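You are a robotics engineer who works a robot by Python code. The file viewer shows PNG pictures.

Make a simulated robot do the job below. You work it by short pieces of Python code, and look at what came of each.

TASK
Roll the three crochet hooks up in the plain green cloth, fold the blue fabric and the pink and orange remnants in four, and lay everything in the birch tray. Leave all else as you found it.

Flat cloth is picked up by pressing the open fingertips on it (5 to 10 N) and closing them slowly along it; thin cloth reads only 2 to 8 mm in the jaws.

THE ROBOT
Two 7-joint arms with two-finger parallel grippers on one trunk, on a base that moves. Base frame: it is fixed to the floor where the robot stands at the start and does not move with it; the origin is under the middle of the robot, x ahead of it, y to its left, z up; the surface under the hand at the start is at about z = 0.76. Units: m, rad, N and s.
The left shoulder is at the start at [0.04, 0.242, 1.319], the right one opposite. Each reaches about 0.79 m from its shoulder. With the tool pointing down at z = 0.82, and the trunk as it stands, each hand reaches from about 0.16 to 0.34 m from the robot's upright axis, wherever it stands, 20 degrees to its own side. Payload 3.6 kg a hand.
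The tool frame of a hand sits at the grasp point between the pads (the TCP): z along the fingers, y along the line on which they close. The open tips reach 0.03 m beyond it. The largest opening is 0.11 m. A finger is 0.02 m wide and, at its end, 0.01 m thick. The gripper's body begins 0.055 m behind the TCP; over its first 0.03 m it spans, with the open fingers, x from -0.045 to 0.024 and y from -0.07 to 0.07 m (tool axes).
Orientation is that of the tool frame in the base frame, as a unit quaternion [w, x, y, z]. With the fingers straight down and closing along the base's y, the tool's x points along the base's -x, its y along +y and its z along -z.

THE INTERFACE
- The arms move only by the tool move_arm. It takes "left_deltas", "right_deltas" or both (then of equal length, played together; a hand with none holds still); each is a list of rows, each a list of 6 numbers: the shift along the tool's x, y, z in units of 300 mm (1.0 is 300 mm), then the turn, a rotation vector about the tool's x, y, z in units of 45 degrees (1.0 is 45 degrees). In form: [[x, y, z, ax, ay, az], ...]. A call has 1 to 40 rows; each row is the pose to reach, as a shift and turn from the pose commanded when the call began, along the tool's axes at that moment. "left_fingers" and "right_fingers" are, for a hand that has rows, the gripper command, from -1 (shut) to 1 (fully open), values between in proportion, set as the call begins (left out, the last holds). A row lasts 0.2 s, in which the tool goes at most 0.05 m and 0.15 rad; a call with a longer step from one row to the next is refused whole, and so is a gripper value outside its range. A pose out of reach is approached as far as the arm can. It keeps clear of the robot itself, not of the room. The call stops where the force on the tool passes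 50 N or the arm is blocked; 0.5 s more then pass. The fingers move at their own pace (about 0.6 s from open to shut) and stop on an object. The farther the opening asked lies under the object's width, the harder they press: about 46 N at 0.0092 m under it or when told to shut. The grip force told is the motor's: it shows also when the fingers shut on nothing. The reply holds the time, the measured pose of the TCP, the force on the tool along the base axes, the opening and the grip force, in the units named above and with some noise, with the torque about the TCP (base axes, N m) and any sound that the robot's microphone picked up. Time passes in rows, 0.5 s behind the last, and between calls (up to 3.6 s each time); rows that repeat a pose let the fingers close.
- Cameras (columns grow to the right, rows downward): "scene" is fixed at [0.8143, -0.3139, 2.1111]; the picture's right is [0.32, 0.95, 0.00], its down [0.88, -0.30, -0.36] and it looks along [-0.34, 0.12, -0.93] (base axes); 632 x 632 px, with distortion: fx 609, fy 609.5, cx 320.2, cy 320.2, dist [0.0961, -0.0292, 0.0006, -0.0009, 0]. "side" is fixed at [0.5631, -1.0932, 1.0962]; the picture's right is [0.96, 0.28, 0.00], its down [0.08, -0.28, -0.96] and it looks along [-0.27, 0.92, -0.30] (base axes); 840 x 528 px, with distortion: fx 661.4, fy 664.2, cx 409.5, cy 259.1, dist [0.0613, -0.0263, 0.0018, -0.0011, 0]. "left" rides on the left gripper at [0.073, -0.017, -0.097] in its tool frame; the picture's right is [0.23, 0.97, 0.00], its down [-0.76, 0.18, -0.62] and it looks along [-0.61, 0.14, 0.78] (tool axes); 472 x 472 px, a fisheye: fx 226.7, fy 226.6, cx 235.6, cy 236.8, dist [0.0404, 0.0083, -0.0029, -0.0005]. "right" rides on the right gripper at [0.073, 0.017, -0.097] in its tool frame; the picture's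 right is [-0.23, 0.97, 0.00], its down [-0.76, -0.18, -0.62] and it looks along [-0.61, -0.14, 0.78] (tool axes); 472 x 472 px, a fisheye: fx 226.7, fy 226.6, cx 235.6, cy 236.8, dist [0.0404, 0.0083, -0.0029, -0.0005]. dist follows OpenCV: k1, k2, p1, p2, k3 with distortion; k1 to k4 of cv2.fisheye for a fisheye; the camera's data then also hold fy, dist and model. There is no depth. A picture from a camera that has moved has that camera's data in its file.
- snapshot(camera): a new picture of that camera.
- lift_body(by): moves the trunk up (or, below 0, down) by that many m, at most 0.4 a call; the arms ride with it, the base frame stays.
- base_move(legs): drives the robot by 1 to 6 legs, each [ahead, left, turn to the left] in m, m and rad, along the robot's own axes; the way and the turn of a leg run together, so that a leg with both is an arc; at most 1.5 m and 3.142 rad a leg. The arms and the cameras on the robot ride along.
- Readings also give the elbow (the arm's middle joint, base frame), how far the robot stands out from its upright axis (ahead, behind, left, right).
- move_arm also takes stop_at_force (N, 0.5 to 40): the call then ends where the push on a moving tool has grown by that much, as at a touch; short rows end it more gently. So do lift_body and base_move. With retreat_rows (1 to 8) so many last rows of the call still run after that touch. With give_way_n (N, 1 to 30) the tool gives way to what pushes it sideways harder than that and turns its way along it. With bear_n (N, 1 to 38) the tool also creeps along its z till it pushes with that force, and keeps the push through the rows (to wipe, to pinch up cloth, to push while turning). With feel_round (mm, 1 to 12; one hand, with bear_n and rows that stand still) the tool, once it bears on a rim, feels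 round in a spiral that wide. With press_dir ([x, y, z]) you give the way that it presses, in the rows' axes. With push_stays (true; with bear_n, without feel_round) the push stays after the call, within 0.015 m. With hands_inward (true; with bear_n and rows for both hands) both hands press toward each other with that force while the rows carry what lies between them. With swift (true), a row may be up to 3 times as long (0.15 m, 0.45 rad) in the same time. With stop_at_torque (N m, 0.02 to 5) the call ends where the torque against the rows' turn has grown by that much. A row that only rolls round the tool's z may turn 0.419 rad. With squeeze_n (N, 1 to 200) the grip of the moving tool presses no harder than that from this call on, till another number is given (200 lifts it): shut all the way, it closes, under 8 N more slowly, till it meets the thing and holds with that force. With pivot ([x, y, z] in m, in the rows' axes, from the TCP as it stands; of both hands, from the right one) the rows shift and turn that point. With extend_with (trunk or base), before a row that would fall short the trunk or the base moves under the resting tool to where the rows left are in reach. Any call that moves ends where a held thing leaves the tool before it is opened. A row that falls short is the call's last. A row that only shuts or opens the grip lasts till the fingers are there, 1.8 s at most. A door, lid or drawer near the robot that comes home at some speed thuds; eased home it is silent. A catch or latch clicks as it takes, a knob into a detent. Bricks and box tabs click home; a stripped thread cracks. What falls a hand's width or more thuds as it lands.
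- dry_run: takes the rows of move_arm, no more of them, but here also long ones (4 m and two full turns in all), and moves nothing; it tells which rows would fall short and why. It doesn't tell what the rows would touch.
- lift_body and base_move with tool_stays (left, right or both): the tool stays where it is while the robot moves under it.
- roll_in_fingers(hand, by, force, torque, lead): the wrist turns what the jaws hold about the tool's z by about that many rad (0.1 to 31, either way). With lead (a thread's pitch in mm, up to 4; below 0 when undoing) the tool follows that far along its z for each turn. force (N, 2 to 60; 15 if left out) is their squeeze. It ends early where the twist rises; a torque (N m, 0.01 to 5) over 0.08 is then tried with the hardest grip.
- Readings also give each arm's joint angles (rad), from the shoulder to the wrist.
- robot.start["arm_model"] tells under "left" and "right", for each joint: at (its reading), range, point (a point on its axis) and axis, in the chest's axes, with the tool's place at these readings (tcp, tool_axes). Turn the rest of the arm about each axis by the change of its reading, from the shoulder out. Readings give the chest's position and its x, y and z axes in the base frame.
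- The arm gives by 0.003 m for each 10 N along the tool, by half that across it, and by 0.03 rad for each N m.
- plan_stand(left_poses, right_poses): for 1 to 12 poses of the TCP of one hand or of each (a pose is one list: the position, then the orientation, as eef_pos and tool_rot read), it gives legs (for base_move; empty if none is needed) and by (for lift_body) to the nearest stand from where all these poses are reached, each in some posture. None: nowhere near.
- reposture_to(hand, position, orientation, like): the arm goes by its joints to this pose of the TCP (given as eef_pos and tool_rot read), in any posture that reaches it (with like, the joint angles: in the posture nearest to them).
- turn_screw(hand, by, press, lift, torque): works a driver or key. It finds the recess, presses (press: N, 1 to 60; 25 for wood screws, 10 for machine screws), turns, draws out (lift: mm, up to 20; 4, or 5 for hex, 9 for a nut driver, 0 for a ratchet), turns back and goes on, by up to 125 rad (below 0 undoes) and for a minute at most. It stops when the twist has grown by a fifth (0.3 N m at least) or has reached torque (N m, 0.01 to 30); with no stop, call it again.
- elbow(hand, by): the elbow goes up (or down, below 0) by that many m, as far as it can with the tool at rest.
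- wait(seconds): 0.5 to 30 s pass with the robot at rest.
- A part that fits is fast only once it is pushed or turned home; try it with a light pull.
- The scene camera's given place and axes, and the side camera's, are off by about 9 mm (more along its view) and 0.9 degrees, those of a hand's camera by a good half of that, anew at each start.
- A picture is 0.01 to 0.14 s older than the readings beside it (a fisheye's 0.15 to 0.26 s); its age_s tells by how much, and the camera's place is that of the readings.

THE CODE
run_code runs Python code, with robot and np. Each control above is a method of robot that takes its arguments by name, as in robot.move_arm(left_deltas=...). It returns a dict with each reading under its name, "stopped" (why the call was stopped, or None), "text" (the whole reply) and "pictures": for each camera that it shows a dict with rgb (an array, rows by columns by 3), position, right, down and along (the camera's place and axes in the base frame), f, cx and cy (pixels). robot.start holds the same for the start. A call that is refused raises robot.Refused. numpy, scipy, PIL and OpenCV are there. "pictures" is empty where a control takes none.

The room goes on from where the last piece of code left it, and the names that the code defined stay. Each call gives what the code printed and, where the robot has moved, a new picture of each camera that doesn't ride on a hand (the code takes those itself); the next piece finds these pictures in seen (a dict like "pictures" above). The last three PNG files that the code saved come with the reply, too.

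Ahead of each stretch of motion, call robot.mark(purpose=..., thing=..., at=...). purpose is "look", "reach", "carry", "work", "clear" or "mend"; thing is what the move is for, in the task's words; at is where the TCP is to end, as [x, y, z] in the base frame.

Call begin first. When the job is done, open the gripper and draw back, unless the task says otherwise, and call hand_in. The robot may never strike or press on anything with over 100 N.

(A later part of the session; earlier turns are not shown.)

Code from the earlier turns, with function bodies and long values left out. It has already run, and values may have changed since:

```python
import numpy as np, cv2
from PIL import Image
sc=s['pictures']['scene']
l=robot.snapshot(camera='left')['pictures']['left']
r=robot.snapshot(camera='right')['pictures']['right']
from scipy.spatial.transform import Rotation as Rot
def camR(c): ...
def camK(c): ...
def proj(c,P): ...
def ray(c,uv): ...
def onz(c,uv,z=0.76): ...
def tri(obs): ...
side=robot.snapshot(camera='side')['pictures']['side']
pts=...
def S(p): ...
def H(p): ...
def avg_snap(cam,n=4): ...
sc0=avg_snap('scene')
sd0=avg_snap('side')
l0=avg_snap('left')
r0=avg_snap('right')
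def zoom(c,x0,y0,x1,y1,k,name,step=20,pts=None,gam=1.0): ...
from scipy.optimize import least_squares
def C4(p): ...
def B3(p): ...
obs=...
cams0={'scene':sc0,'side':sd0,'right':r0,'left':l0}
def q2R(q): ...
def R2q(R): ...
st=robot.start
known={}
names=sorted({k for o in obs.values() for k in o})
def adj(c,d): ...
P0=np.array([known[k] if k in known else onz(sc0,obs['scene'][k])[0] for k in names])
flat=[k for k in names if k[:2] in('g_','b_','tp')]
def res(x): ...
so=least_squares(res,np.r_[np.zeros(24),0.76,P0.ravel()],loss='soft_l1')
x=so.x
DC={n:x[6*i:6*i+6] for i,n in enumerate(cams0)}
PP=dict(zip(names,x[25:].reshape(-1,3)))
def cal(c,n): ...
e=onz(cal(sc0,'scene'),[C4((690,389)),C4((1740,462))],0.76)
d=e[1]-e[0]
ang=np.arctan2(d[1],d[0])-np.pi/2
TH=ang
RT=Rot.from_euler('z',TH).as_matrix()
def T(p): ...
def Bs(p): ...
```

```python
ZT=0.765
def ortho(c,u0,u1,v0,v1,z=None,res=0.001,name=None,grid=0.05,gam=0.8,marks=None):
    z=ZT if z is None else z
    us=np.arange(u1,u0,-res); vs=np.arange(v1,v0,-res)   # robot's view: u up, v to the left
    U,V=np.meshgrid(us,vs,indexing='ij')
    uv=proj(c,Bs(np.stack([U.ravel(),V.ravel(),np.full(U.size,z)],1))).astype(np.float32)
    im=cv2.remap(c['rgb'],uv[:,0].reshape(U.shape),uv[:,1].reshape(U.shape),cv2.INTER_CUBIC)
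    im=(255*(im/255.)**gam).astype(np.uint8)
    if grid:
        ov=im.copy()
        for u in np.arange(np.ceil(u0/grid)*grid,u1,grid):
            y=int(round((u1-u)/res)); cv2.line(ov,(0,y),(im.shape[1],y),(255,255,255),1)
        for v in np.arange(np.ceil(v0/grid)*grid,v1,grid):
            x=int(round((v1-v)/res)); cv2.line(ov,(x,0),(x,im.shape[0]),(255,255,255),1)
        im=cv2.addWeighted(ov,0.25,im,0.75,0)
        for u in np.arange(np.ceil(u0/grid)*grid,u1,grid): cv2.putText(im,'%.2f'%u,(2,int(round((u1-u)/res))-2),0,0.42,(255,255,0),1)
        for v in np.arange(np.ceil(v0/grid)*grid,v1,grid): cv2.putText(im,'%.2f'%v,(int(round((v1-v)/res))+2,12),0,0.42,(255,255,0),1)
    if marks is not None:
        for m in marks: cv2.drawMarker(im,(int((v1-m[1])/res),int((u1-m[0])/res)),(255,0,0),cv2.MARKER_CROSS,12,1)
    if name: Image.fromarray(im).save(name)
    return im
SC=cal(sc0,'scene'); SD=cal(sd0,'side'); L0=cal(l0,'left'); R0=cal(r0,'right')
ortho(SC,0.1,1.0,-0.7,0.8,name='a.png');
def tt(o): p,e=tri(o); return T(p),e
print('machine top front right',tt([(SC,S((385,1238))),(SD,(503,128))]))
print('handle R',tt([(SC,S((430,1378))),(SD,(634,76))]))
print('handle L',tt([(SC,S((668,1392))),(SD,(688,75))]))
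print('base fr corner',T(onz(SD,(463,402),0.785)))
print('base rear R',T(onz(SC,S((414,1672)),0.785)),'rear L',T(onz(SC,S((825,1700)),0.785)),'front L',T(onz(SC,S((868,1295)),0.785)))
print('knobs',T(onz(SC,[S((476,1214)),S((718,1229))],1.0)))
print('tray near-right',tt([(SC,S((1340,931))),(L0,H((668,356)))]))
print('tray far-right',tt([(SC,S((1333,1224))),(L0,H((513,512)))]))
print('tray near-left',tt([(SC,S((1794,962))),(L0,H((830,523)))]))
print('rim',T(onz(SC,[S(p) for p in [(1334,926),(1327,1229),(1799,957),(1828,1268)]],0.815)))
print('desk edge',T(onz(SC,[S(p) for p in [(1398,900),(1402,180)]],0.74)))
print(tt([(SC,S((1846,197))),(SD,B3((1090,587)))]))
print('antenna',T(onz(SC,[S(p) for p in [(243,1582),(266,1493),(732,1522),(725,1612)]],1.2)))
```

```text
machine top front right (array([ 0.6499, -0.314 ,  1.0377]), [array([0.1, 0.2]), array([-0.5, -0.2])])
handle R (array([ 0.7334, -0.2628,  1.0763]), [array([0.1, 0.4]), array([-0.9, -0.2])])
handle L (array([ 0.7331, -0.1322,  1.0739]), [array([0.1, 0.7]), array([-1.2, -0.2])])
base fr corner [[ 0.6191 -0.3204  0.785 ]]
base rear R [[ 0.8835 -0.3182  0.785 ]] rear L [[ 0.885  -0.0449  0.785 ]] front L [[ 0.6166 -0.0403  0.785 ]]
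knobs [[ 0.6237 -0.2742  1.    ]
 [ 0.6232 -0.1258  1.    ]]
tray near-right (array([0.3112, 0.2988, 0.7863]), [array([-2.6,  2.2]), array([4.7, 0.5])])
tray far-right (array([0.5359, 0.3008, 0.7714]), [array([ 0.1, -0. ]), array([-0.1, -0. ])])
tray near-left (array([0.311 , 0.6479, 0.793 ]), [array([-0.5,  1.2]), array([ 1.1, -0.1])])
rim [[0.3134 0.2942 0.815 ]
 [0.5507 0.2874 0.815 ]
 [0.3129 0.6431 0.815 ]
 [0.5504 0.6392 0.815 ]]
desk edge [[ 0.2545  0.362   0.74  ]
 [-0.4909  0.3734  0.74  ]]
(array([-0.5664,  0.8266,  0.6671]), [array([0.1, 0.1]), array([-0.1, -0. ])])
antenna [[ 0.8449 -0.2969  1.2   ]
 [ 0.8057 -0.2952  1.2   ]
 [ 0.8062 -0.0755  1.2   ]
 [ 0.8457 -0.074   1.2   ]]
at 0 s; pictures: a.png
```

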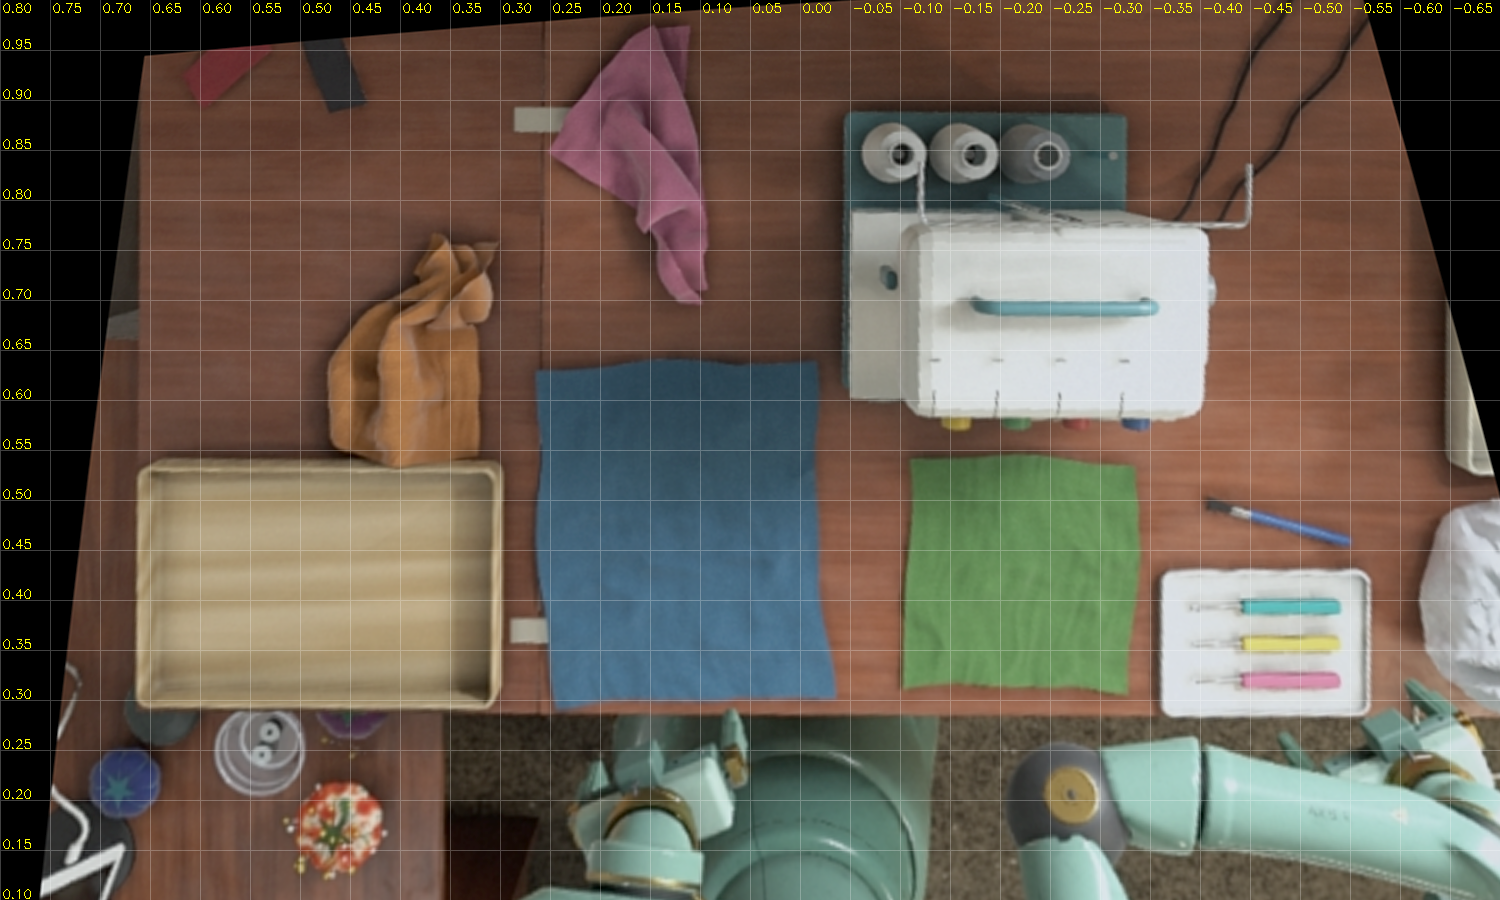

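```python
AM=robot.start['arm_model']
def fk(h,q,pts=False):
    m=AM[h]; R=np.eye(3); t=np.zeros(3); P=[];A=[]
    for i in range(7):
        a=np.array(m['axis'][i]); a=a/np.linalg.norm(a); p=np.array(m['point'][i])
        P.append(R@p+t); A.append(R@a)
        Ri=cv2.Rodrigues(a*(q[i]-m['at'][i]))[0]
        t=t+R@(p-Ri@p); R=R@Ri
    p=R@np.array(m['tcp'])+t; Rt=R@np.array(m['tool_axes']).T
    return (p,Rt,np.array(P),np.array(A)) if pts else (p,Rt)
Rc=np.array(st['chest axes']).T; pc=np.array(st['chest position'])
for h in('left','right'):
    p,R=fk(h,st[h+'_joint angles']); print(pc+Rc@p, st[h+'_eef_pos']); print(Rc@R, q2R(st[h+'_tool_rot']))
def ik(h,p,R,q0,it=60,qref=None,wn=0.05):
    lo,hi=np.array(AM[h]['range']).T; q=np.array(q0,float)
    for k in range(it):
        pp,RR,P,A=fk(h,q,True)
        e=np.r_[p-pp,0.3*Rot.from_matrix(R@RR.T).as_rotvec()]
        J=np.r_[np.cross(A,pp-P).T,0.3*A.T]
        Ji=J.T@np.linalg.inv(J@J.T+1e-4*np.eye(6)); dq=Ji@e
        if qref is not None and k<it-10: dq+=(np.eye(7)-Ji@J)@(wn*(qref-q))
        n=np.abs(dq).max()
        if n>0.3: dq*=0.3/n
        q=np.clip(q+dq,lo+0.03,hi-0.03)
        if np.linalg.norm(e)<2e-4 and qref is None: break
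    pp,RR=fk(h,q); return q,np.linalg.norm(p-pp)+0.3*np.linalg.norm(Rot.from_matrix(R@RR.T).as_rotvec())
print('label',tt([(SC,S((1055,535))),(SD,B3((1063,273)))]))
# orientation helper in table axes: z = finger direction, x = camera side
def ori(z,x):
    z=np.array(z,float);z/=np.linalg.norm(z); x=np.array(x,float); x=x-z*(x@z); x/=np.linalg.norm(x)
    return np.c_[x,np.cross(z,x),z]
def down(a):  # camera side at azimuth a (deg; 180 = toward robot, 90 = left)
    return ori([0,0,-1],[np.cos(np.radians(a)),np.sin(np.radians(a)),0])
def pose7(p,R): return [float(x) for x in list(Bs(p))+R2q(RT@R)]
print(robot.plan_stand(right_poses=[pose7([0.36,-0.49,0.80],down(-90)),pose7([0.38,-0.25,0.80],down(180)),pose7([0.51,-0.31,0.795],down(-90))],left_poses=[pose7([0.34,-0.31,0.795],down(90))]))
print(robot.plan_stand(left_poses=[pose7([0.72,0.12,0.795],down(180))]))
print(robot.plan_stand(left_poses=[pose7([0.85,0.22,0.795],down(180))]))
print(robot.plan_stand(right_poses=[pose7([0.32,-0.25,0.785],ori([1,0,0],[0,0,1])),pose7([0.32,-0.13,0.785],ori([1,0,0],[0,0,-1]))]))
```

```text
[ 0.3762 -0.028   1.0167] [0.3762, -0.0283, 1.0162]
[[-0.9998  0.0147  0.0057]
 [ 0.0148  0.9999 -0.0011]
 [-0.0057 -0.001  -1.    ]] [[-0.9999  0.014   0.004 ]
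 [ 0.014   0.9999 -0.002 ]
 [-0.004  -0.002  -1.    ]]
[ 0.1528 -0.5758  0.9703] [0.1535, -0.5759, 0.9702]
[[-1.     -0.0059 -0.0002]
 [-0.0059  1.      0.0084]
 [ 0.0002  0.0084 -1.    ]] [[-1.     -0.006  -0.002 ]
 [-0.006   0.9999  0.01  ]
 [ 0.002   0.01   -0.9999]]
label (array([0.136 , 0.0559, 1.0455]), [array([0.3, 0.5]), array([-0.7, -0.3])])
{'stopped': None, 'text': 'legs: [[0.0, -0.3, 0.0]]\nby: -0.1', 'legs': [[0.0, -0.3, 0.0]], 'by': -0.1, 'pictures': {}}
{'stopped': None, 'text': 'legs: [[0.15, -0.15, 0.0], [0.0, 0.0, -0.262]]\nby: -0.2', 'legs': [[0.15, -0.15, 0.0], [0.0, 0.0, -0.262]], 'by': -0.2, 'pictures': {}}
{'stopped': None, 'text': 'legs: [[0.15, -0.075, 0.0], [0.0, 0.0, -1.047]]\nby: -0.2', 'legs': [[0.15, -0.075, 0.0], [0.0, 0.0, -1.047]], 'by': -0.2, 'pictures': {}}
{'stopped': None, 'text': 'legs: []\nby: -0.1', 'legs': [], 'by': -0.1, 'pictures': {}}
at 0 s; pictures: scene, side
```

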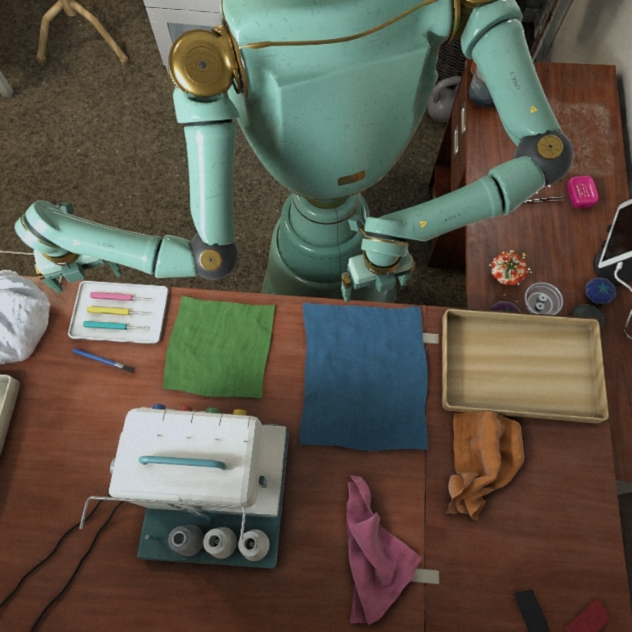

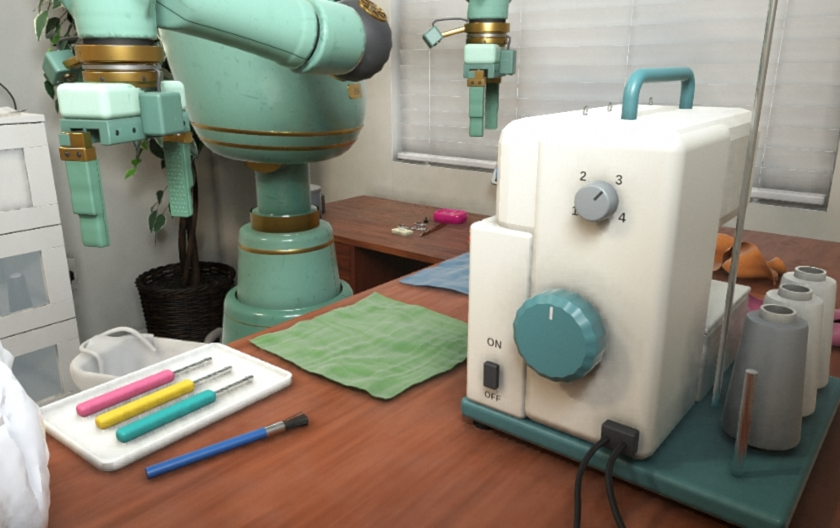

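```python
print(TH, ZT)
def chest(u,v,head,dz,tilt=0.055):
    Rz=Rot.from_euler('z',head).as_matrix(); return np.array([u,v,1.3203+dz])+Rz@[0.0208,0,0], Rz@Rot.from_euler('y',tilt).as_matrix()
def ikT(h,ch,p,R,q0,**k):
    pc,Rc=ch; return ik(h,Rc.T@(np.array(p)-pc),Rc.T@R,q0,**k)
def jointsT(h,ch,q):
    pc,Rc=ch; p,R,P,A=fk(h,q,True); return P@Rc.T+pc
qR=np.array(st['right_joint angles']); qL=np.array(st['left_joint angles'])
def allsol(h,ch,p,R,n=60,seed=0):
    rg=np.random.default_rng(seed); lo,hi=np.array(AM[h]['range']).T; out=[]
    for i in range(n):
        q,e=ikT(h,ch,p,R,rg.uniform(lo,hi)*0.8,it=50)
        if e<1e-3: out.append(q)
    return np.array(out)
ch=chest(0,-0.25,0,-0.17)
print('hook pick / place')
q=qR
for p,R in [([0.36,-0.49,0.9],down(-135)),([0.36,-0.49,0.80],down(-90)),([0.38,-0.25,0.80],down(180)),([0.51,-0.31,0.795],down(-135)),([0.51,-0.31,0.795],down(-90)),([0.51,-0.18,0.795],down(-90))]:
    q,e=ikT('right',ch,p,R,q); print(p,q,round(e,4),jointsT('right',ch,q)[[3,5]].ravel())
q=qL
for p,R in [([0.34,-0.1,0.9],down(180)),([0.34,-0.31,0.795],down(135)),([0.34,-0.31,0.795],down(90)),([0.34,-0.18,0.795],down(90))]:
    q,e=ikT('left',ch,p,R,q); print(p,q,round(e,4),jointsT('left',ch,q)[[3,5]].ravel())
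for stand in [(-0.15,-0.25),(-0.15,-0.05),(-0.05,0.05),(-0.2,-0.15)]:
  ch=chest(*stand,0,-0.17)
  for h in ('right','left'):
    S_=allsol(h,ch,[0.32,-0.22,0.785],ori([1,0,0],[0,0,1]),n=30)
    print(stand,h,len(S_))
    if len(S_):
        S_=S_[np.argsort(S_[:,6])]
        for q in S_[::max(1,len(S_)//6)]: print('   ',q.round(2),jointsT(h,ch,q)[3].round(2))
```

```text
-0.39446123425464896 0.765
hook pick / place
[0.36, -0.49, 0.9] [ 0.7197 -0.3714  0.5779  2.3154  0.4629  2.8323 -0.0828] 0.3528 [ 0.2424 -0.3931  0.9312  0.3234 -0.574   1.1422]
[0.36, -0.49, 0.8] [ 0.2672 -0.3714  0.3342  2.0731  1.263   2.8323 -0.2956] 0.0777 [ 0.1292 -0.3872  0.8677  0.3597 -0.5097  0.9929]
[0.38, -0.25, 0.8] [ 0.3071 -0.3714 -0.4335  1.67    1.6046  2.8323  2.2691] 0.015 [ 0.1373 -0.3669  0.8789  0.3808 -0.2534  0.9868]
[0.51, -0.31, 0.795] [ 0.6954 -0.2703 -0.2286  1.1898  2.1614  2.3913  1.7743] 0.0 [ 0.2417 -0.4019  0.9268  0.51   -0.31    0.985 ]
[0.51, -0.31, 0.795] [ 0.7292 -0.1673 -0.3905  1.1897  2.3648  2.3862  1.1146] 0.0 [ 0.2523 -0.4286  0.9275  0.51   -0.31    0.985 ]
[0.51, -0.18, 0.795] [ 0.9917 -0.3714 -0.6367  0.6537  2.8     1.9684  1.6151] 0.017 [ 0.2833 -0.3621  0.9999  0.5142 -0.1885  0.9818]
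[0.34, -0.1, 0.9] [ 1.5999  0.7398 -1.7596  2.2227  1.9488 -1.7034  2.0146] 0.0 [ 0.2898  0.1811  1.1375  0.3399 -0.0999  1.09  ]
[0.34, -0.31, 0.795] [ 1.2877  0.0343 -1.7473  1.6206  1.7336 -1.6914  1.3735] 0.0 [ 0.3337 -0.026   1.0409  0.34   -0.3099  0.985 ]
[0.34, -0.31, 0.795] [ 1.2497  0.0401 -1.7064  1.6203  1.722  -1.7428  0.5956] 0.0 [ 0.3299 -0.0244  1.0309  0.34   -0.31    0.985 ]
[0.34, -0.18, 0.795] [ 1.254   0.4543 -1.7163  1.9618  1.6622 -1.71    0.5156] 0.0 [ 0.3118  0.1029  1.0391  0.34   -0.18    0.985 ]
(-0.15, -0.25) right 9
    [ 0.23 -0.07 -0.95  1.29 -1.26 -1.1  -1.13] [-0.04 -0.45  0.85]
    [ 0.24 -0.06 -0.97  1.29 -1.23 -1.12 -1.12] [-0.04 -0.45  0.85]
    [ 0.27 -0.04 -1.02  1.29 -1.17 -1.17 -1.1 ] [-0.03 -0.45  0.85]
    [-0.02 -0.36 -0.46  1.29 -2.06 -0.64 -1.07] [-0.11 -0.37  0.86]
    [ 0.64  0.06 -1.58  1.29 -0.51 -1.67 -0.78] [ 0.06 -0.48  0.89]
    [ 0.84  0.03 -1.87  1.29 -0.15 -1.89 -0.54] [ 0.1  -0.47  0.92]
    [ 0.96 -0.02 -2.05  1.3   1.9   2.02  1.44] [ 0.13 -0.46  0.95]
    [ 0.02 -0.28 -0.57  1.3   0.93  0.74  1.62] [-0.09 -0.39  0.85]
    [-0.01 -0.34 -0.49  1.3   0.82  0.67  1.7 ] [-0.1  -0.38  0.86]
(-0.15, -0.25) left 11
    [ 0.17  0.08 -0.89  1.47 -1.24 -1.02 -1.18] [-0.06 -0.01  0.84]
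    [ 0.18  0.09 -0.92  1.47 -1.21 -1.05 -1.16] [-0.05 -0.    0.84]
    [ 0.24  0.13 -0.99  1.47 -1.12 -1.13 -1.13] [-0.04  0.01  0.84]
    [-0.09 -0.26 -0.39  1.47 -2.04 -0.49 -1.12] [-0.13 -0.1   0.85]
    [ 0.57  0.24 -1.47  1.47 -0.62 -1.57 -0.85] [0.04 0.04 0.88]
    [ 0.68  0.25 -1.63  1.47 -0.46 -1.7  -0.73] [0.07 0.04 0.9 ]
    [ 0.88  0.21 -1.91  1.47 -0.14 -1.92 -0.49] [0.11 0.03 0.93]
    [ 0.93  0.19 -1.98  1.47  1.79  1.98  1.42] [0.12 0.02 0.94]
    [-0.02 -0.14 -0.55  1.47  1.09  0.66  1.58] [-0.11 -0.07  0.84]
    [-0.05 -0.19 -0.49  1.47  1.01  0.59  1.64] [-0.12 -0.08  0.84]
    [-0.13 -0.37 -0.27  1.47  0.55  0.39  2.01] [-0.13 -0.13  0.86]
(-0.15, -0.05) right 16
    [-0.18 -0.23 -0.    1.69 -0.47  0.14 -2.97] [-0.15 -0.22  0.85]
    [-0.01  0.33 -0.61  1.69 -1.32 -0.73 -1.17] [-0.1  -0.38  0.85]
    [ 0.19  0.51 -0.93  1.69 -1.04 -1.05 -1.02] [-0.06 -0.42  0.87]
    [ 0.81  0.63 -1.81  1.69 -0.43 -1.7  -0.52] [ 0.07 -0.45  0.95]
    [-0.18 -0.16 -0.07  1.69 -2.83 -0.13 -0.41] [-0.15 -0.24  0.84]
    [ 1.02  0.55 -2.11  1.69 -0.17 -1.92 -0.29] [ 0.11 -0.43  0.98]
    [ 0.7   0.64 -1.66  1.69  1.65  1.6   1.57] [ 0.05 -0.45  0.93]
    [-0.18 -0.12 -0.11  1.69  0.59  0.16  2.33] [-0.15 -0.25  0.84]
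(-0.15, -0.05) left 0
(-0.05, 0.05) right 19
    [-0.49  0.04  0.06  1.92 -0.22  0.23 -2.97] [-0.15 -0.21  0.87]
    [-0.39 -0.37  0.41  1.92 -1.51  0.63 -2.14] [-0.11 -0.09  0.87]
    [-0.39  0.59 -0.42  1.92 -1.52 -0.73 -0.85] [-0.1  -0.35  0.9 ]
    [-0.49  0.2  -0.06  1.92 -2.38 -0.28 -0.47] [-0.14 -0.25  0.87]
    [ 1.05  0.8  -2.41  1.92 -0.18 -2.22  0.02] [ 0.17 -0.4   1.01]
    [ 0.39  0.98 -1.54  1.92  1.39  1.6   1.69] [ 0.06 -0.44  0.96]
    [-0.49  0.1   0.01  1.92  0.15  0.23  2.97] [-0.15 -0.22  0.87]
(-0.05, 0.05) left 0
(-0.2, -0.15) right 12
    [ 0.06 -0.16 -0.37  1.4  -1.83 -0.47 -1.19] [-0.13 -0.33  0.84]
    [ 0.29  0.16 -0.88  1.4  -1.15 -0.96 -1.13] [-0.07 -0.42  0.85]
    [ 0.53  0.29 -1.27  1.4  -0.79 -1.29 -0.93] [-0.01 -0.45  0.88]
    [ 0.91  0.29 -1.86  1.4  -0.25 -1.71 -0.53] [ 0.07 -0.45  0.94]
    [ 0.09 -0.1  -0.45  1.4   1.17  0.54  1.64] [-0.12 -0.35  0.84]
    [ 0.02 -0.29 -0.2   1.4   0.69  0.32  2.01] [-0.14 -0.3   0.85]
(-0.2, -0.15) left 6
    [ 0.4  -0.25 -0.92  0.95 -1.32 -1.08 -1.  ] [-0.04 -0.01  0.88]
    [ 0.44 -0.22 -1.    0.95 -1.21 -1.14 -0.98] [-0.03  0.    0.88]
    [ 0.45 -0.21 -1.03  0.95 -1.17 -1.16 -0.98] [-0.03  0.    0.88]
    [ 0.7  -0.14 -1.52  0.95 -0.58 -1.48 -0.77] [0.02 0.02 0.91]
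    [ 0.84 -0.15 -1.78  0.95 -0.27 -1.63 -0.61] [0.05 0.02 0.93]
    [ 0.9  -0.17 -1.91  0.95  2.    1.69  1.59] [0.06 0.01 0.94]
at 0 s; pictures: none, as the robot has not moved
```

```python
from scipy.spatial.transform import Slerp
from scipy.ndimage import gaussian_filter1d
last=dict(robot.start)
def meas(h,r=None):
    r=r or last; return T(r[h+'_eef_pos']), RT.T@q2R(r[h+'_tool_rot'])
cmd={h:meas(h) for h in('left','right')}
def fw(w): return float(np.clip(w/0.11*2-1,-1,1))
def dense(wps,blend,N=60):
    ps=np.array([w[0] for w in wps],float); n=len(wps)
    t=np.linspace(0,n-1,(n-1)*N+1)
    P=np.stack([np.interp(t,np.arange(n),ps[:,i]) for i in range(3)],1)
    Rs=Slerp(np.arange(n),Rot.from_matrix(np.array([w[1] for w in wps])))(t)
    if blend>0:
        for k in range(1,n-1):
            la=np.linalg.norm(ps[k]-ps[k-1]); lb=np.linalg.norm(ps[k+1]-ps[k])
            if la<1e-5 or lb<1e-5: continue
            a=int(N*min(0.5,blend/la)); b=int(N*min(0.5,blend/lb))
            if a<1 or b<1: continue
            i0,i1=k*N-a,k*N+b; A,Bc,C=P[i0].copy(),ps[k],P[i1].copy()
            s=np.r_[np.linspace(0,.5,a+1),np.linspace(.5,1,b+1)[1:]][:,None]
            P[i0:i1+1]=(1-s)**2*A+2*s*(1-s)*Bc+s**2*C
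    return P,Rs
def plan(paths,step=0.04,astep=0.13,blend=0.04,ease=True,start=None):
    D={h:dense([(start or cmd)[h]]+list(w),blend) for h,w in paths.items()}
    cost=np.max([np.maximum(np.linalg.norm(np.diff(P,axis=0),axis=1)/step,(Rs[1:]*Rs[:-1].inv()).magnitude()/astep) for P,Rs in D.values()],0)+1e-9
    cum=np.r_[0,np.cumsum(cost)]; tot=cum[-1]
    n=max(1,int(np.ceil(tot+(1.0 if ease and tot>1.5 else 0))))
    w=np.ones(n)
    if ease and n>=3: w[0]=0.55; w[-1]=0.45
    s=np.cumsum(w)/w.sum()*tot
    idx=np.interp(s,cum,np.arange(len(cum)))
    out={}
    for h,(P,Rs) in D.items():
        sl=Slerp(np.arange(len(P)),Rs); ii=np.clip(idx,0,len(P)-1)
        out[h]=[(np.array([np.interp(i,np.arange(len(P)),P[:,k]) for k in range(3)]),R) for i,R in zip(ii,sl(ii).as_matrix())]
    return out
def rows(h,poses):
    p0,R0_=cmd[h]
    return [[float(x) for x in np.r_[R0_.T@(np.array(p)-p0)/0.3,Rot.from_matrix(R0_.T@R).as_rotvec()/(np.pi/4)]] for p,R in poses]
def show(r=None,hs=('left','right')):
    r=r or last
    print('t',r.get('time_s'),'stopped:',r.get('stopped'))
    for h in hs:
        p,R=meas(h,r); print(' ',h,'p',p,'z',R[:,2].round(3),'x',R[:,0].round(3),'w',r[h+'_width'],'g',r[h+'_grasp_force'],'F',T(r[h+'_contact_force']).round(1),'q',np.round(r[h+'_joint angles'],2),'el',T(r[h+'_elbow']).round(2))
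    ex=[ln for ln in r['text'].split('\n') if not ln.startswith(('time_s','left_','right_','trunk travel','robot x','stands out','chest '))]
    if ex: print('  ',' | '.join(ex))
def upd(r,targets=None,reset=()):
    global last
    last=r
    for h in('left','right'):
        pm,Rm=meas(h,r)
        if h in reset: cmd[h]=(pm,Rm); continue
        p,R=(targets or {}).get(h,cmd[h])
        dr=Rot.from_matrix(Rm@R.T).as_rotvec()
        if np.linalg.norm(pm-p)>0.005 or np.linalg.norm(dr)>0.03:
            print('  [%s off its aim by %s m, %.3f rad]'%(h,(pm-p).round(4),np.linalg.norm(dr))); cmd[h]=(pm,Rm)
        elif np.linalg.norm(r[h+'_contact_force'])<2.5: cmd[h]=(np.array(p)+0.3*(pm-p),Rot.from_rotvec(0.3*dr).as_matrix()@R)
        else: cmd[h]=(np.array(p),R)
def run(poses,fing=None,quiet=False,**kw):
    a={h+'_deltas':rows(h,ps) for h,ps in poses.items()}
    for h,w in (fing or {}).items(): a[h+'_fingers']=fw(w)
    r=robot.move_arm(**a,**kw)
    soft=r['stopped'] or 'bear_n' in kw
    upd(r,{h:ps[-1] for h,ps in poses.items()},reset=tuple(poses) if soft else ())
    if not quiet: show(r,tuple(poses))
    return r
def go(paths,fing=None,step=0.04,astep=0.13,blend=0.04,ease=True,**kw): return run(plan(paths,step,astep,blend,ease),fing,**kw)
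def dry(paths,**k):
    ps=plan(paths,**k); n=len(next(iter(ps.values())))
    if n>40:
        ii=np.unique(np.round(np.linspace(0,n-1,40)).astype(int)); ps={h:[v[i] for i in ii] for h,v in ps.items()}
    print(n,'rows:',robot.dry_run(**{h+'_deltas':rows(h,v) for h,v in ps.items()})['text'])
def mark(purpose,thing,p): robot.mark(purpose=purpose,thing=thing,at=[float(x) for x in Bs(p)])
def hold(h,n): return [cmd[h]]*n
def snap(n,k=1): return cal(avg_snap(n,k) if k>1 else robot.snapshot(camera=n)['pictures'][n],n)
def big(c,name,k=2,gam=0.85):
    im=(255*(c['rgb']/255.)**gam).astype(np.uint8); Image.fromarray(im).resize((im.shape[1]*k,im.shape[0]*k),Image.LANCZOS).save(name)
print(cmd['right'][0])
dry({'right':[([0.324,-0.475,0.85],down(-90)),([0.324,-0.475,0.797],down(-90)),([0.324,-0.475,0.85],down(-90)),([0.385,-0.265,0.85],down(180)),([0.385,-0.265,0.797],down(180)),([0.385,-0.265,0.85],down(180)),([0.397,-0.475,0.85],down(-90)),([0.397,-0.475,0.797],down(-90))]})
print('rod',T(onz(R0,H((265,168)),ZT)), T(onz(R0,[H((262,45)),H((140,57))],0.8)), T(onz(SC,[(0,251.5),(33,253.5)],0.8)))
zoom(R0,160,70,350,210,6,'a.png')
```

```text
[ 0.363  -0.4727  0.9702]
40 rows: every row is in reach
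rod [[ 0.3086 -0.6145  0.765 ]] [[ 0.2373 -0.6062  0.8   ]
 [ 0.2355 -0.6853  0.8   ]] [[ 0.2419 -0.7488  0.8   ]
 [ 0.2408 -0.6742  0.8   ]]
at 0 s; pictures: scene, side, a.png
```

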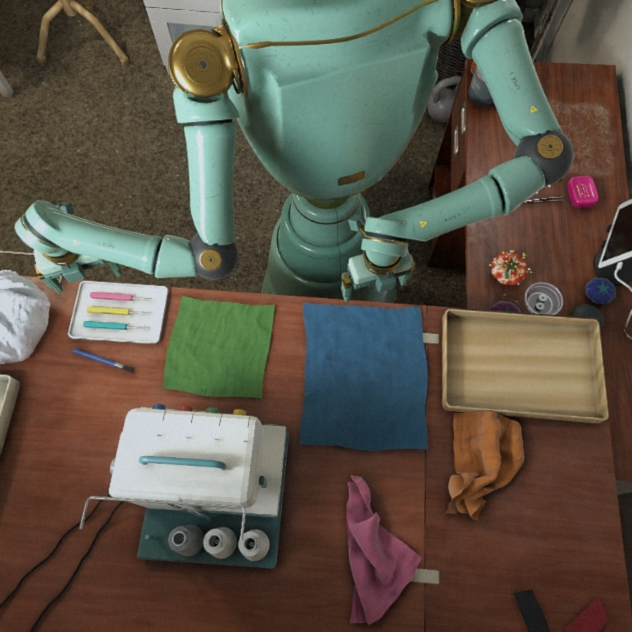

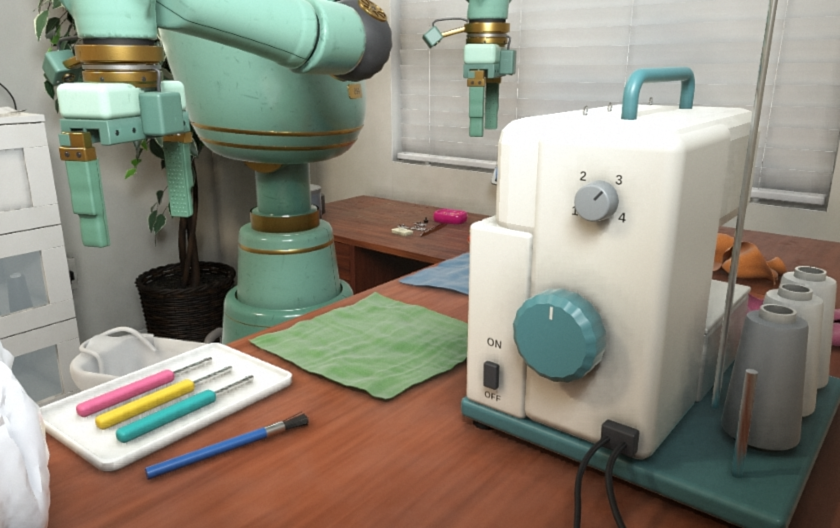

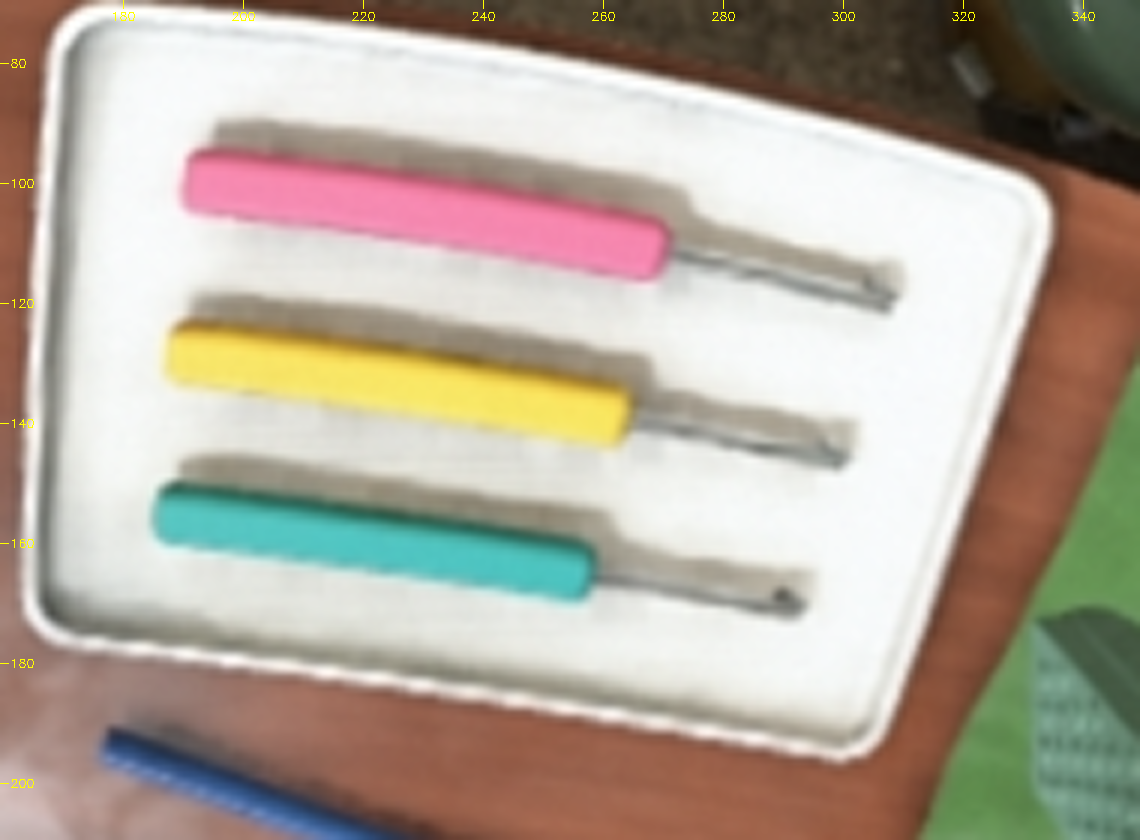

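```python
mark('reach','crochet hooks',[0.342,-0.478,0.798])
go({'right':[([0.342,-0.478,0.835],down(-90))]},{'right':0.06})
R1=snap('right',2); big(R1,'a.png')
ortho(R1,0.27,0.45,-0.58,-0.34,z=0.775,res=0.00025,name='b.png',grid=0.02)
```

```text
t 2.6 stopped: None
  right p [ 0.3418 -0.4779  0.8353] z [ 0.002 -0.004 -1.   ] x [ 0.003 -1.     0.004] w 0.0605 g 0.0 F [-0.1 -0.2 -0.1] q [ 0.56  0.06  1.77  1.64  2.01  1.93 -0.47] el [ 0.28 -0.19  1.05]
   right joints allow a turn about the tool's z of: [3.665, -3.316]
at 3 s; pictures: scene, side, a.png, b.png
```

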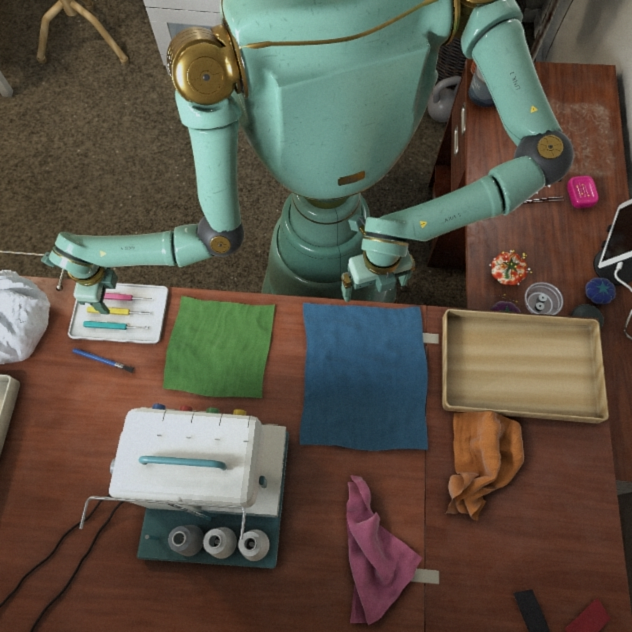

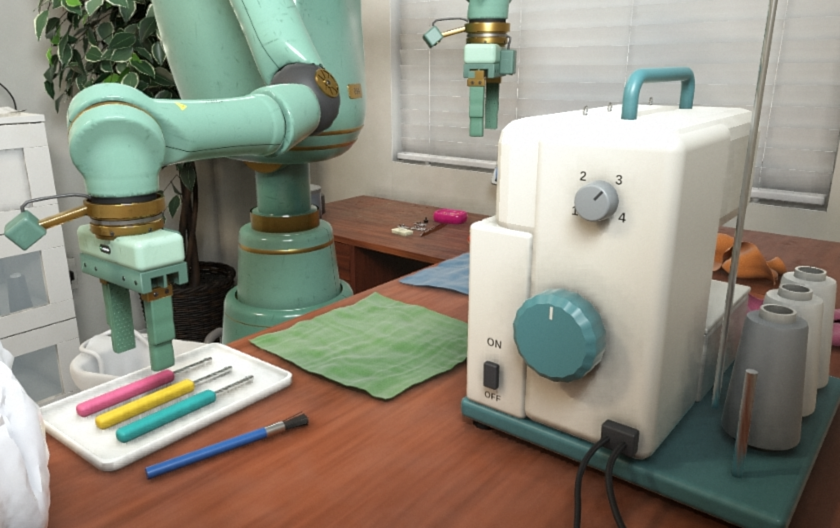

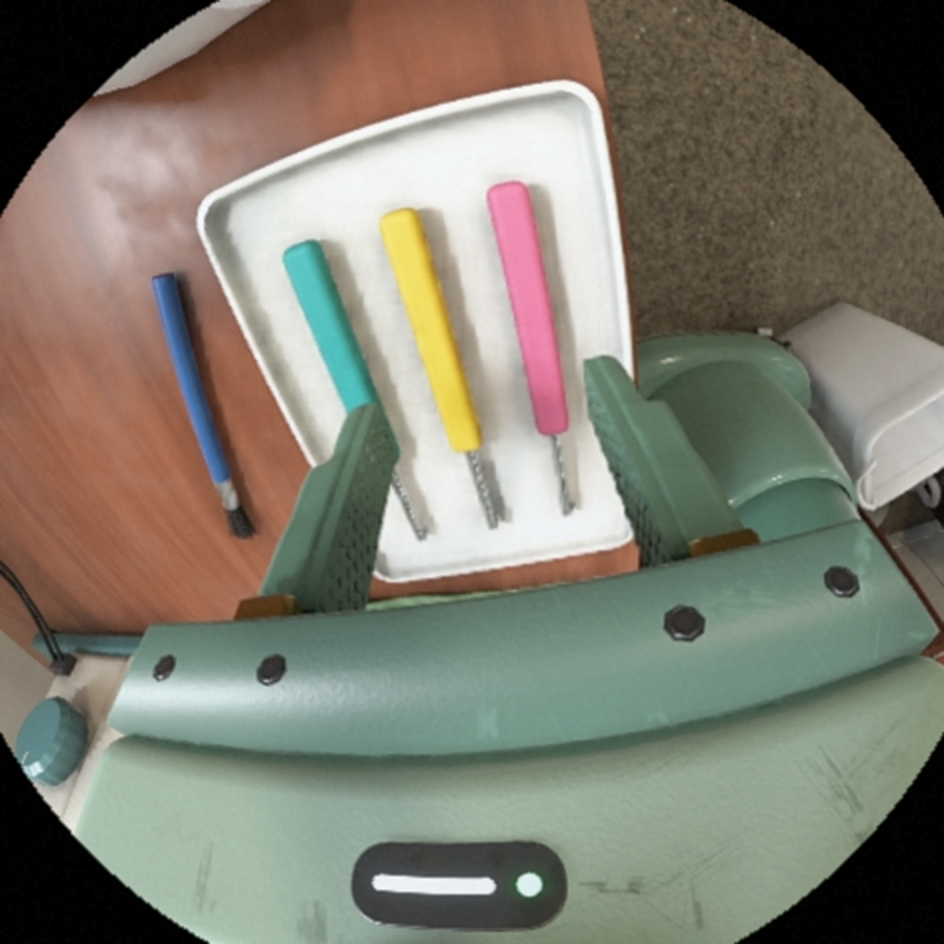

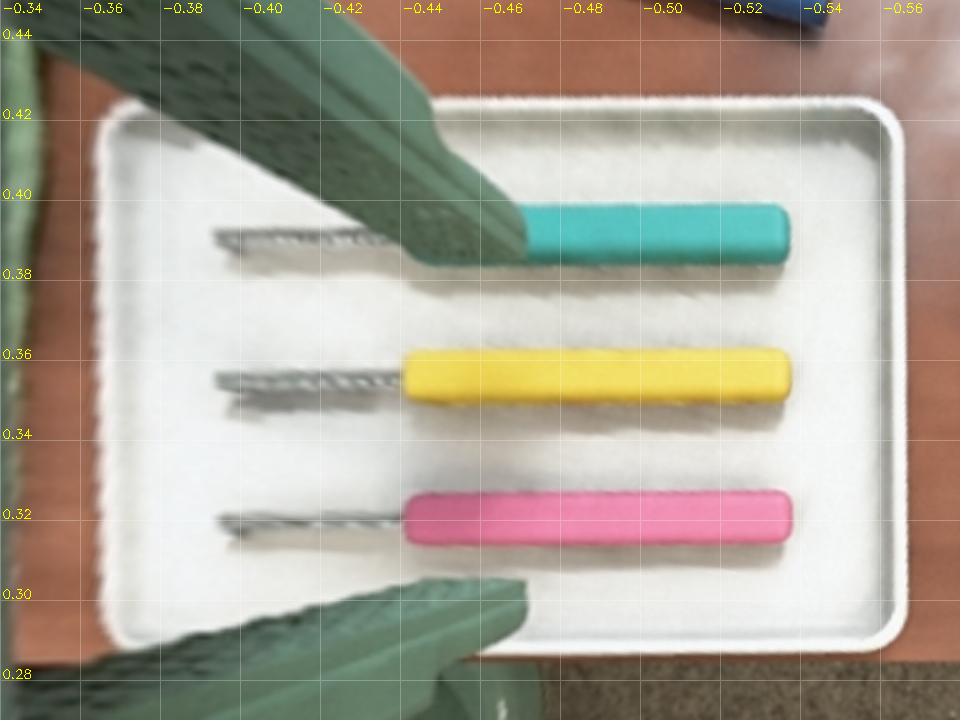

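```python
Rg=down(-90)
ps=[(np.array([0.339,-0.480,z]),Rg) for z in (0.825,0.815,0.808,0.803,0.799,0.795,0.791,0.787)]+[(np.array([0.339,-0.480,0.7905]),Rg)]
r=run({'right':ps},stop_at_force=2.0,retreat_rows=1)
print(r['text'])
R2=snap('right'); big(R2,'a.png')
```

```text
t 5.5 stopped: stopped in row 9 (right hand): the force on the tool changed by as much as was asked; the commanded pose now lies on the row's line, as far along as the tool got
  right p [ 0.3386 -0.48    0.79  ] z [-0.001 -0.004 -1.   ] x [-0.001 -1.     0.004] w 0.0605 g 0.2 F [-0.6  0.2  1.3] q [ 0.52  0.08  1.81  1.48  2.13  1.74 -0.35] el [ 0.27 -0.2   1.04]
   right joints allow a turn about the tool's z of: [3.665, -3.316] | stopped in row 9 (right hand): the force on the tool changed by as much as was asked; the commanded pose now lies on the row's line, as far along as the tool got
time_s: 5.5
left_eef_pos: [0.3762, -0.028, 1.0164]
left_tool_rot: [0.002, 0.007, 1.0, -0.001]
left_contact_force: [0.0, -0.3, 0.0]
left_torque: [0.04, 0.0, 0.0]
left_width: 0.1099
left_grasp_force: 0.1
left_joint angles: [1.464, 0.133, -1.752, 1.677, 1.885, -1.662, 2.063]
left_elbow: [0.3478, 0.255, 1.264]
right_eef_pos: [0.1281, -0.5733, 0.79]
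right_tool_rot: [-0.002, -0.554, 0.832, -0.001]
right_contact_force: [-0.5, 0.4, 1.3]
right_torque: [0.05, 0.01, -0.02]
right_width: 0.0605
right_grasp_force: 0.2
right_joint angles: [0.524, 0.075, 1.81, 1.482, 2.129, 1.738, -0.346]
right_elbow: [0.173, -0.2931, 1.041]
right joints allow a turn about the tool's z of: [3.665, -3.316]
trunk travel left (down, up): [-0.434, 0.329]
robot x, y, heading: [-0.0007, -0.0005, -0.006]
stands out: [0.43, 0.3, 0.31, 0.66]
chest position: [0.02, 0.0001, 1.3203]
chest axes: [[0.9985, 0.0, -0.0547], [0.0, 1.0, -0.0001], [0.0547, 0.0001, 0.9985]]
stopped in row 9 (right hand): the force on the tool changed by as much as was asked; the commanded pose now lies on the row's line, as far along as the tool got
at 5 s; pictures: scene, side, a.png
```

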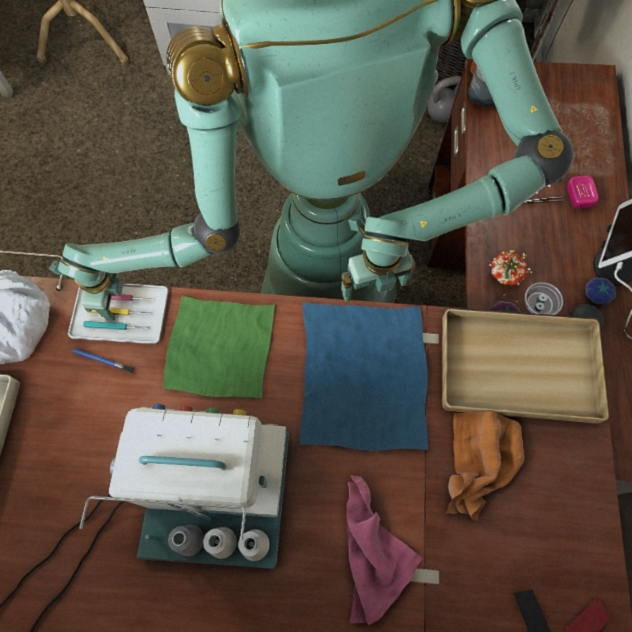

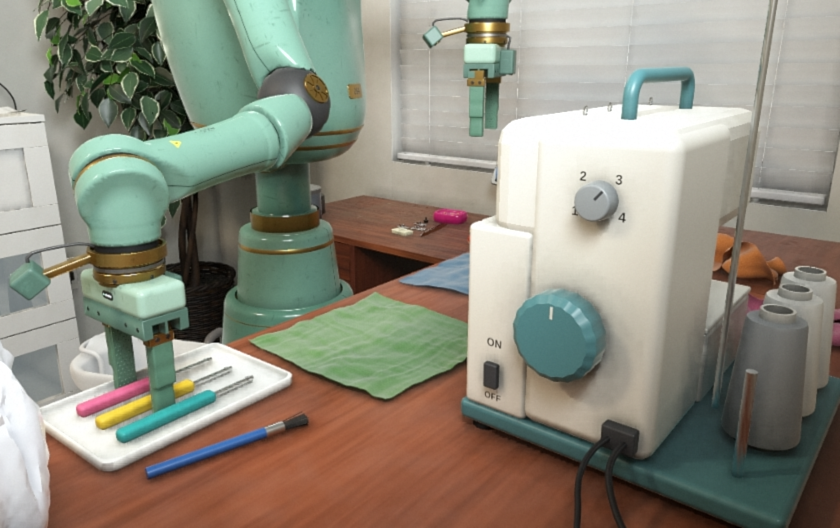

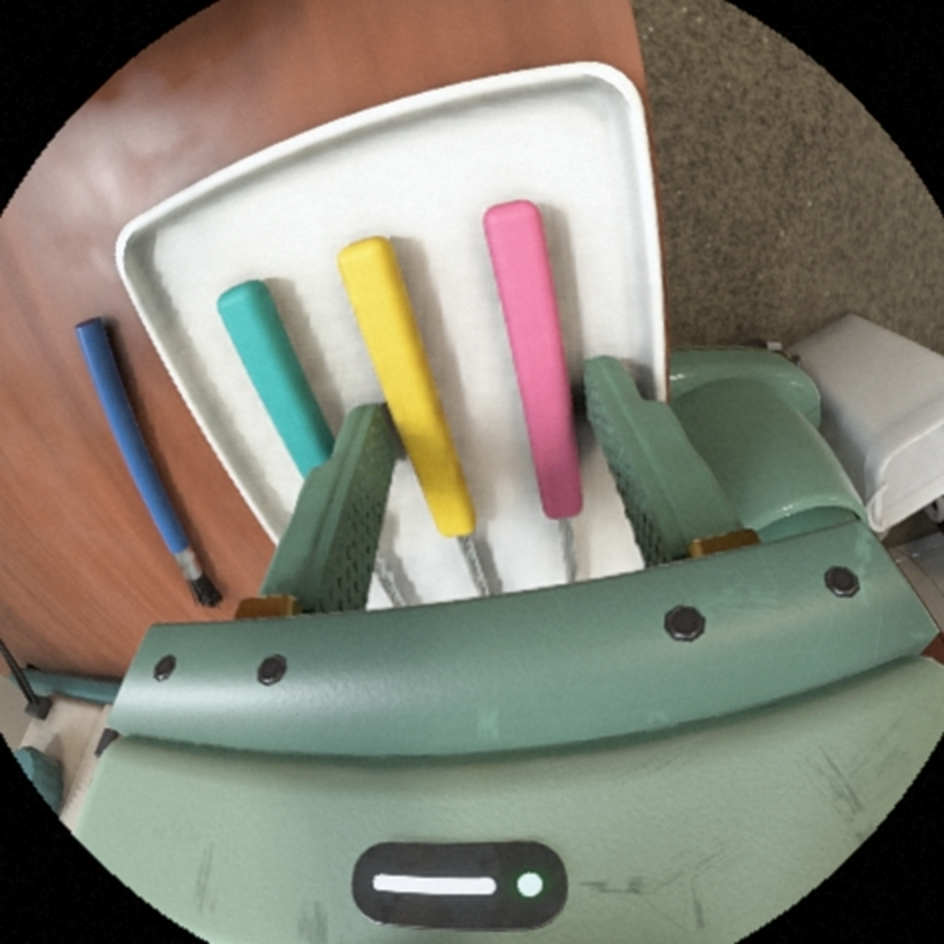

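```python
print(tt([(R1,H((508,186))),(R2,H((512,205))),(R0,H((382,200)))]), tt([(R1,H((553,430))),(R2,H((562,514))),(R0,H((541,223)))]))
p=np.array([0.3386,-0.480,0.7918])
r=run({'right':[(p,Rg)]*4},{'right':0.0},squeeze_n=14)
R3=snap('right'); big(R3,'a.png')
```

```text
(array([ 0.321 , -0.5362,  0.7783]), [array([-1.1,  1.3]), array([-3.8,  3. ]), array([-1.1, -2.3])]) (array([ 0.3213, -0.4391,  0.7713]), [array([-1.2,  1.6]), array([-1.5, -0.3]), array([-0.2, -1.8])])
t 6.8 stopped: None
  right p [ 0.3397 -0.4807  0.7923] z [-0.002  0.001 -1.   ] x [ 0.    -1.    -0.001] w 0.0412 g 0.0 F [0.1 0.1 0. ] q [ 0.52  0.08  1.81  1.48  2.12  1.76 -0.35] el [ 0.27 -0.21  1.04]
   right joints allow a turn about the tool's z of: [3.665, -3.316]
at 7 s; pictures: scene, side, a.png
```

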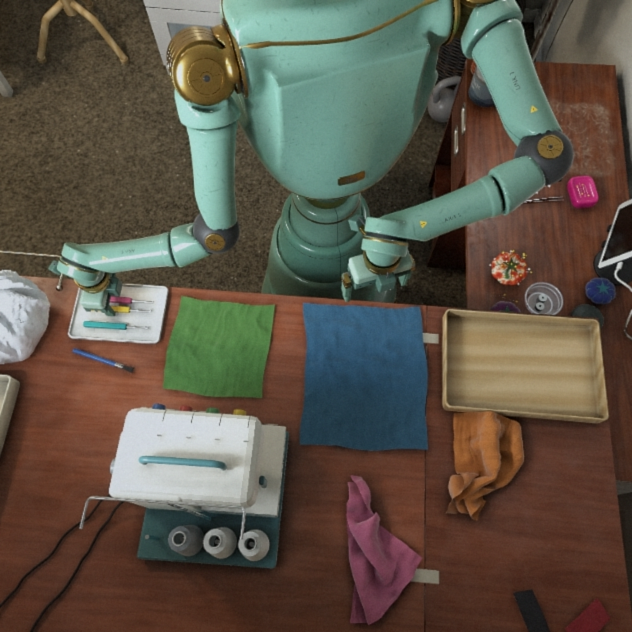

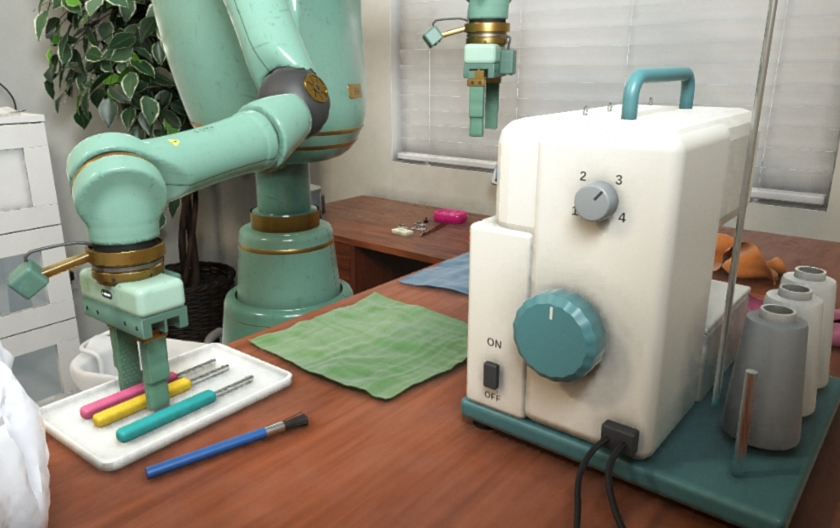

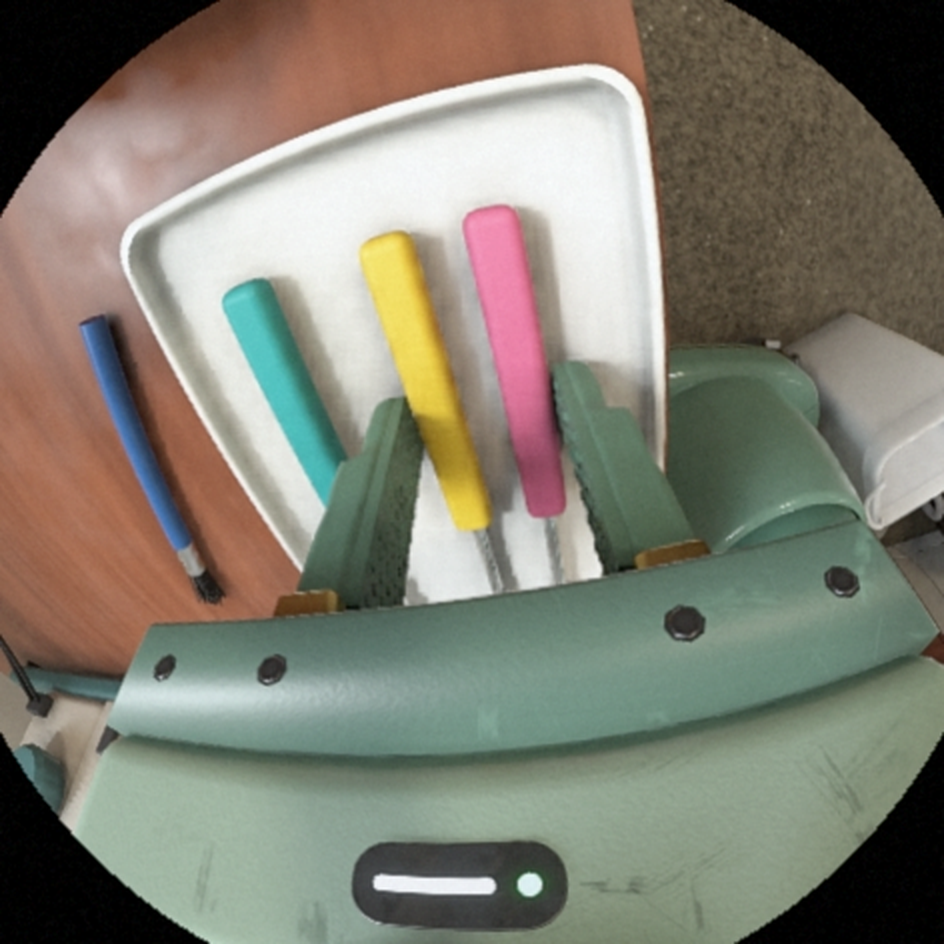

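```python
r=robot.wait(seconds=0.5); upd(r); show(r,('right',))
R3=snap('right'); big(R3,'a.png')
```

```text
t 9.5 stopped: None
  right p [ 0.3387 -0.4808  0.7917] z [ 0.002  0.003 -1.   ] x [ 0.    -1.    -0.003] w 0.0274 g 11.5 F [-0.1 -0.1 -0.2] q [ 0.52  0.08  1.81  1.49  2.13  1.76 -0.36] el [ 0.27 -0.2   1.04]
at 10 s; pictures: scene, side, a.png
```

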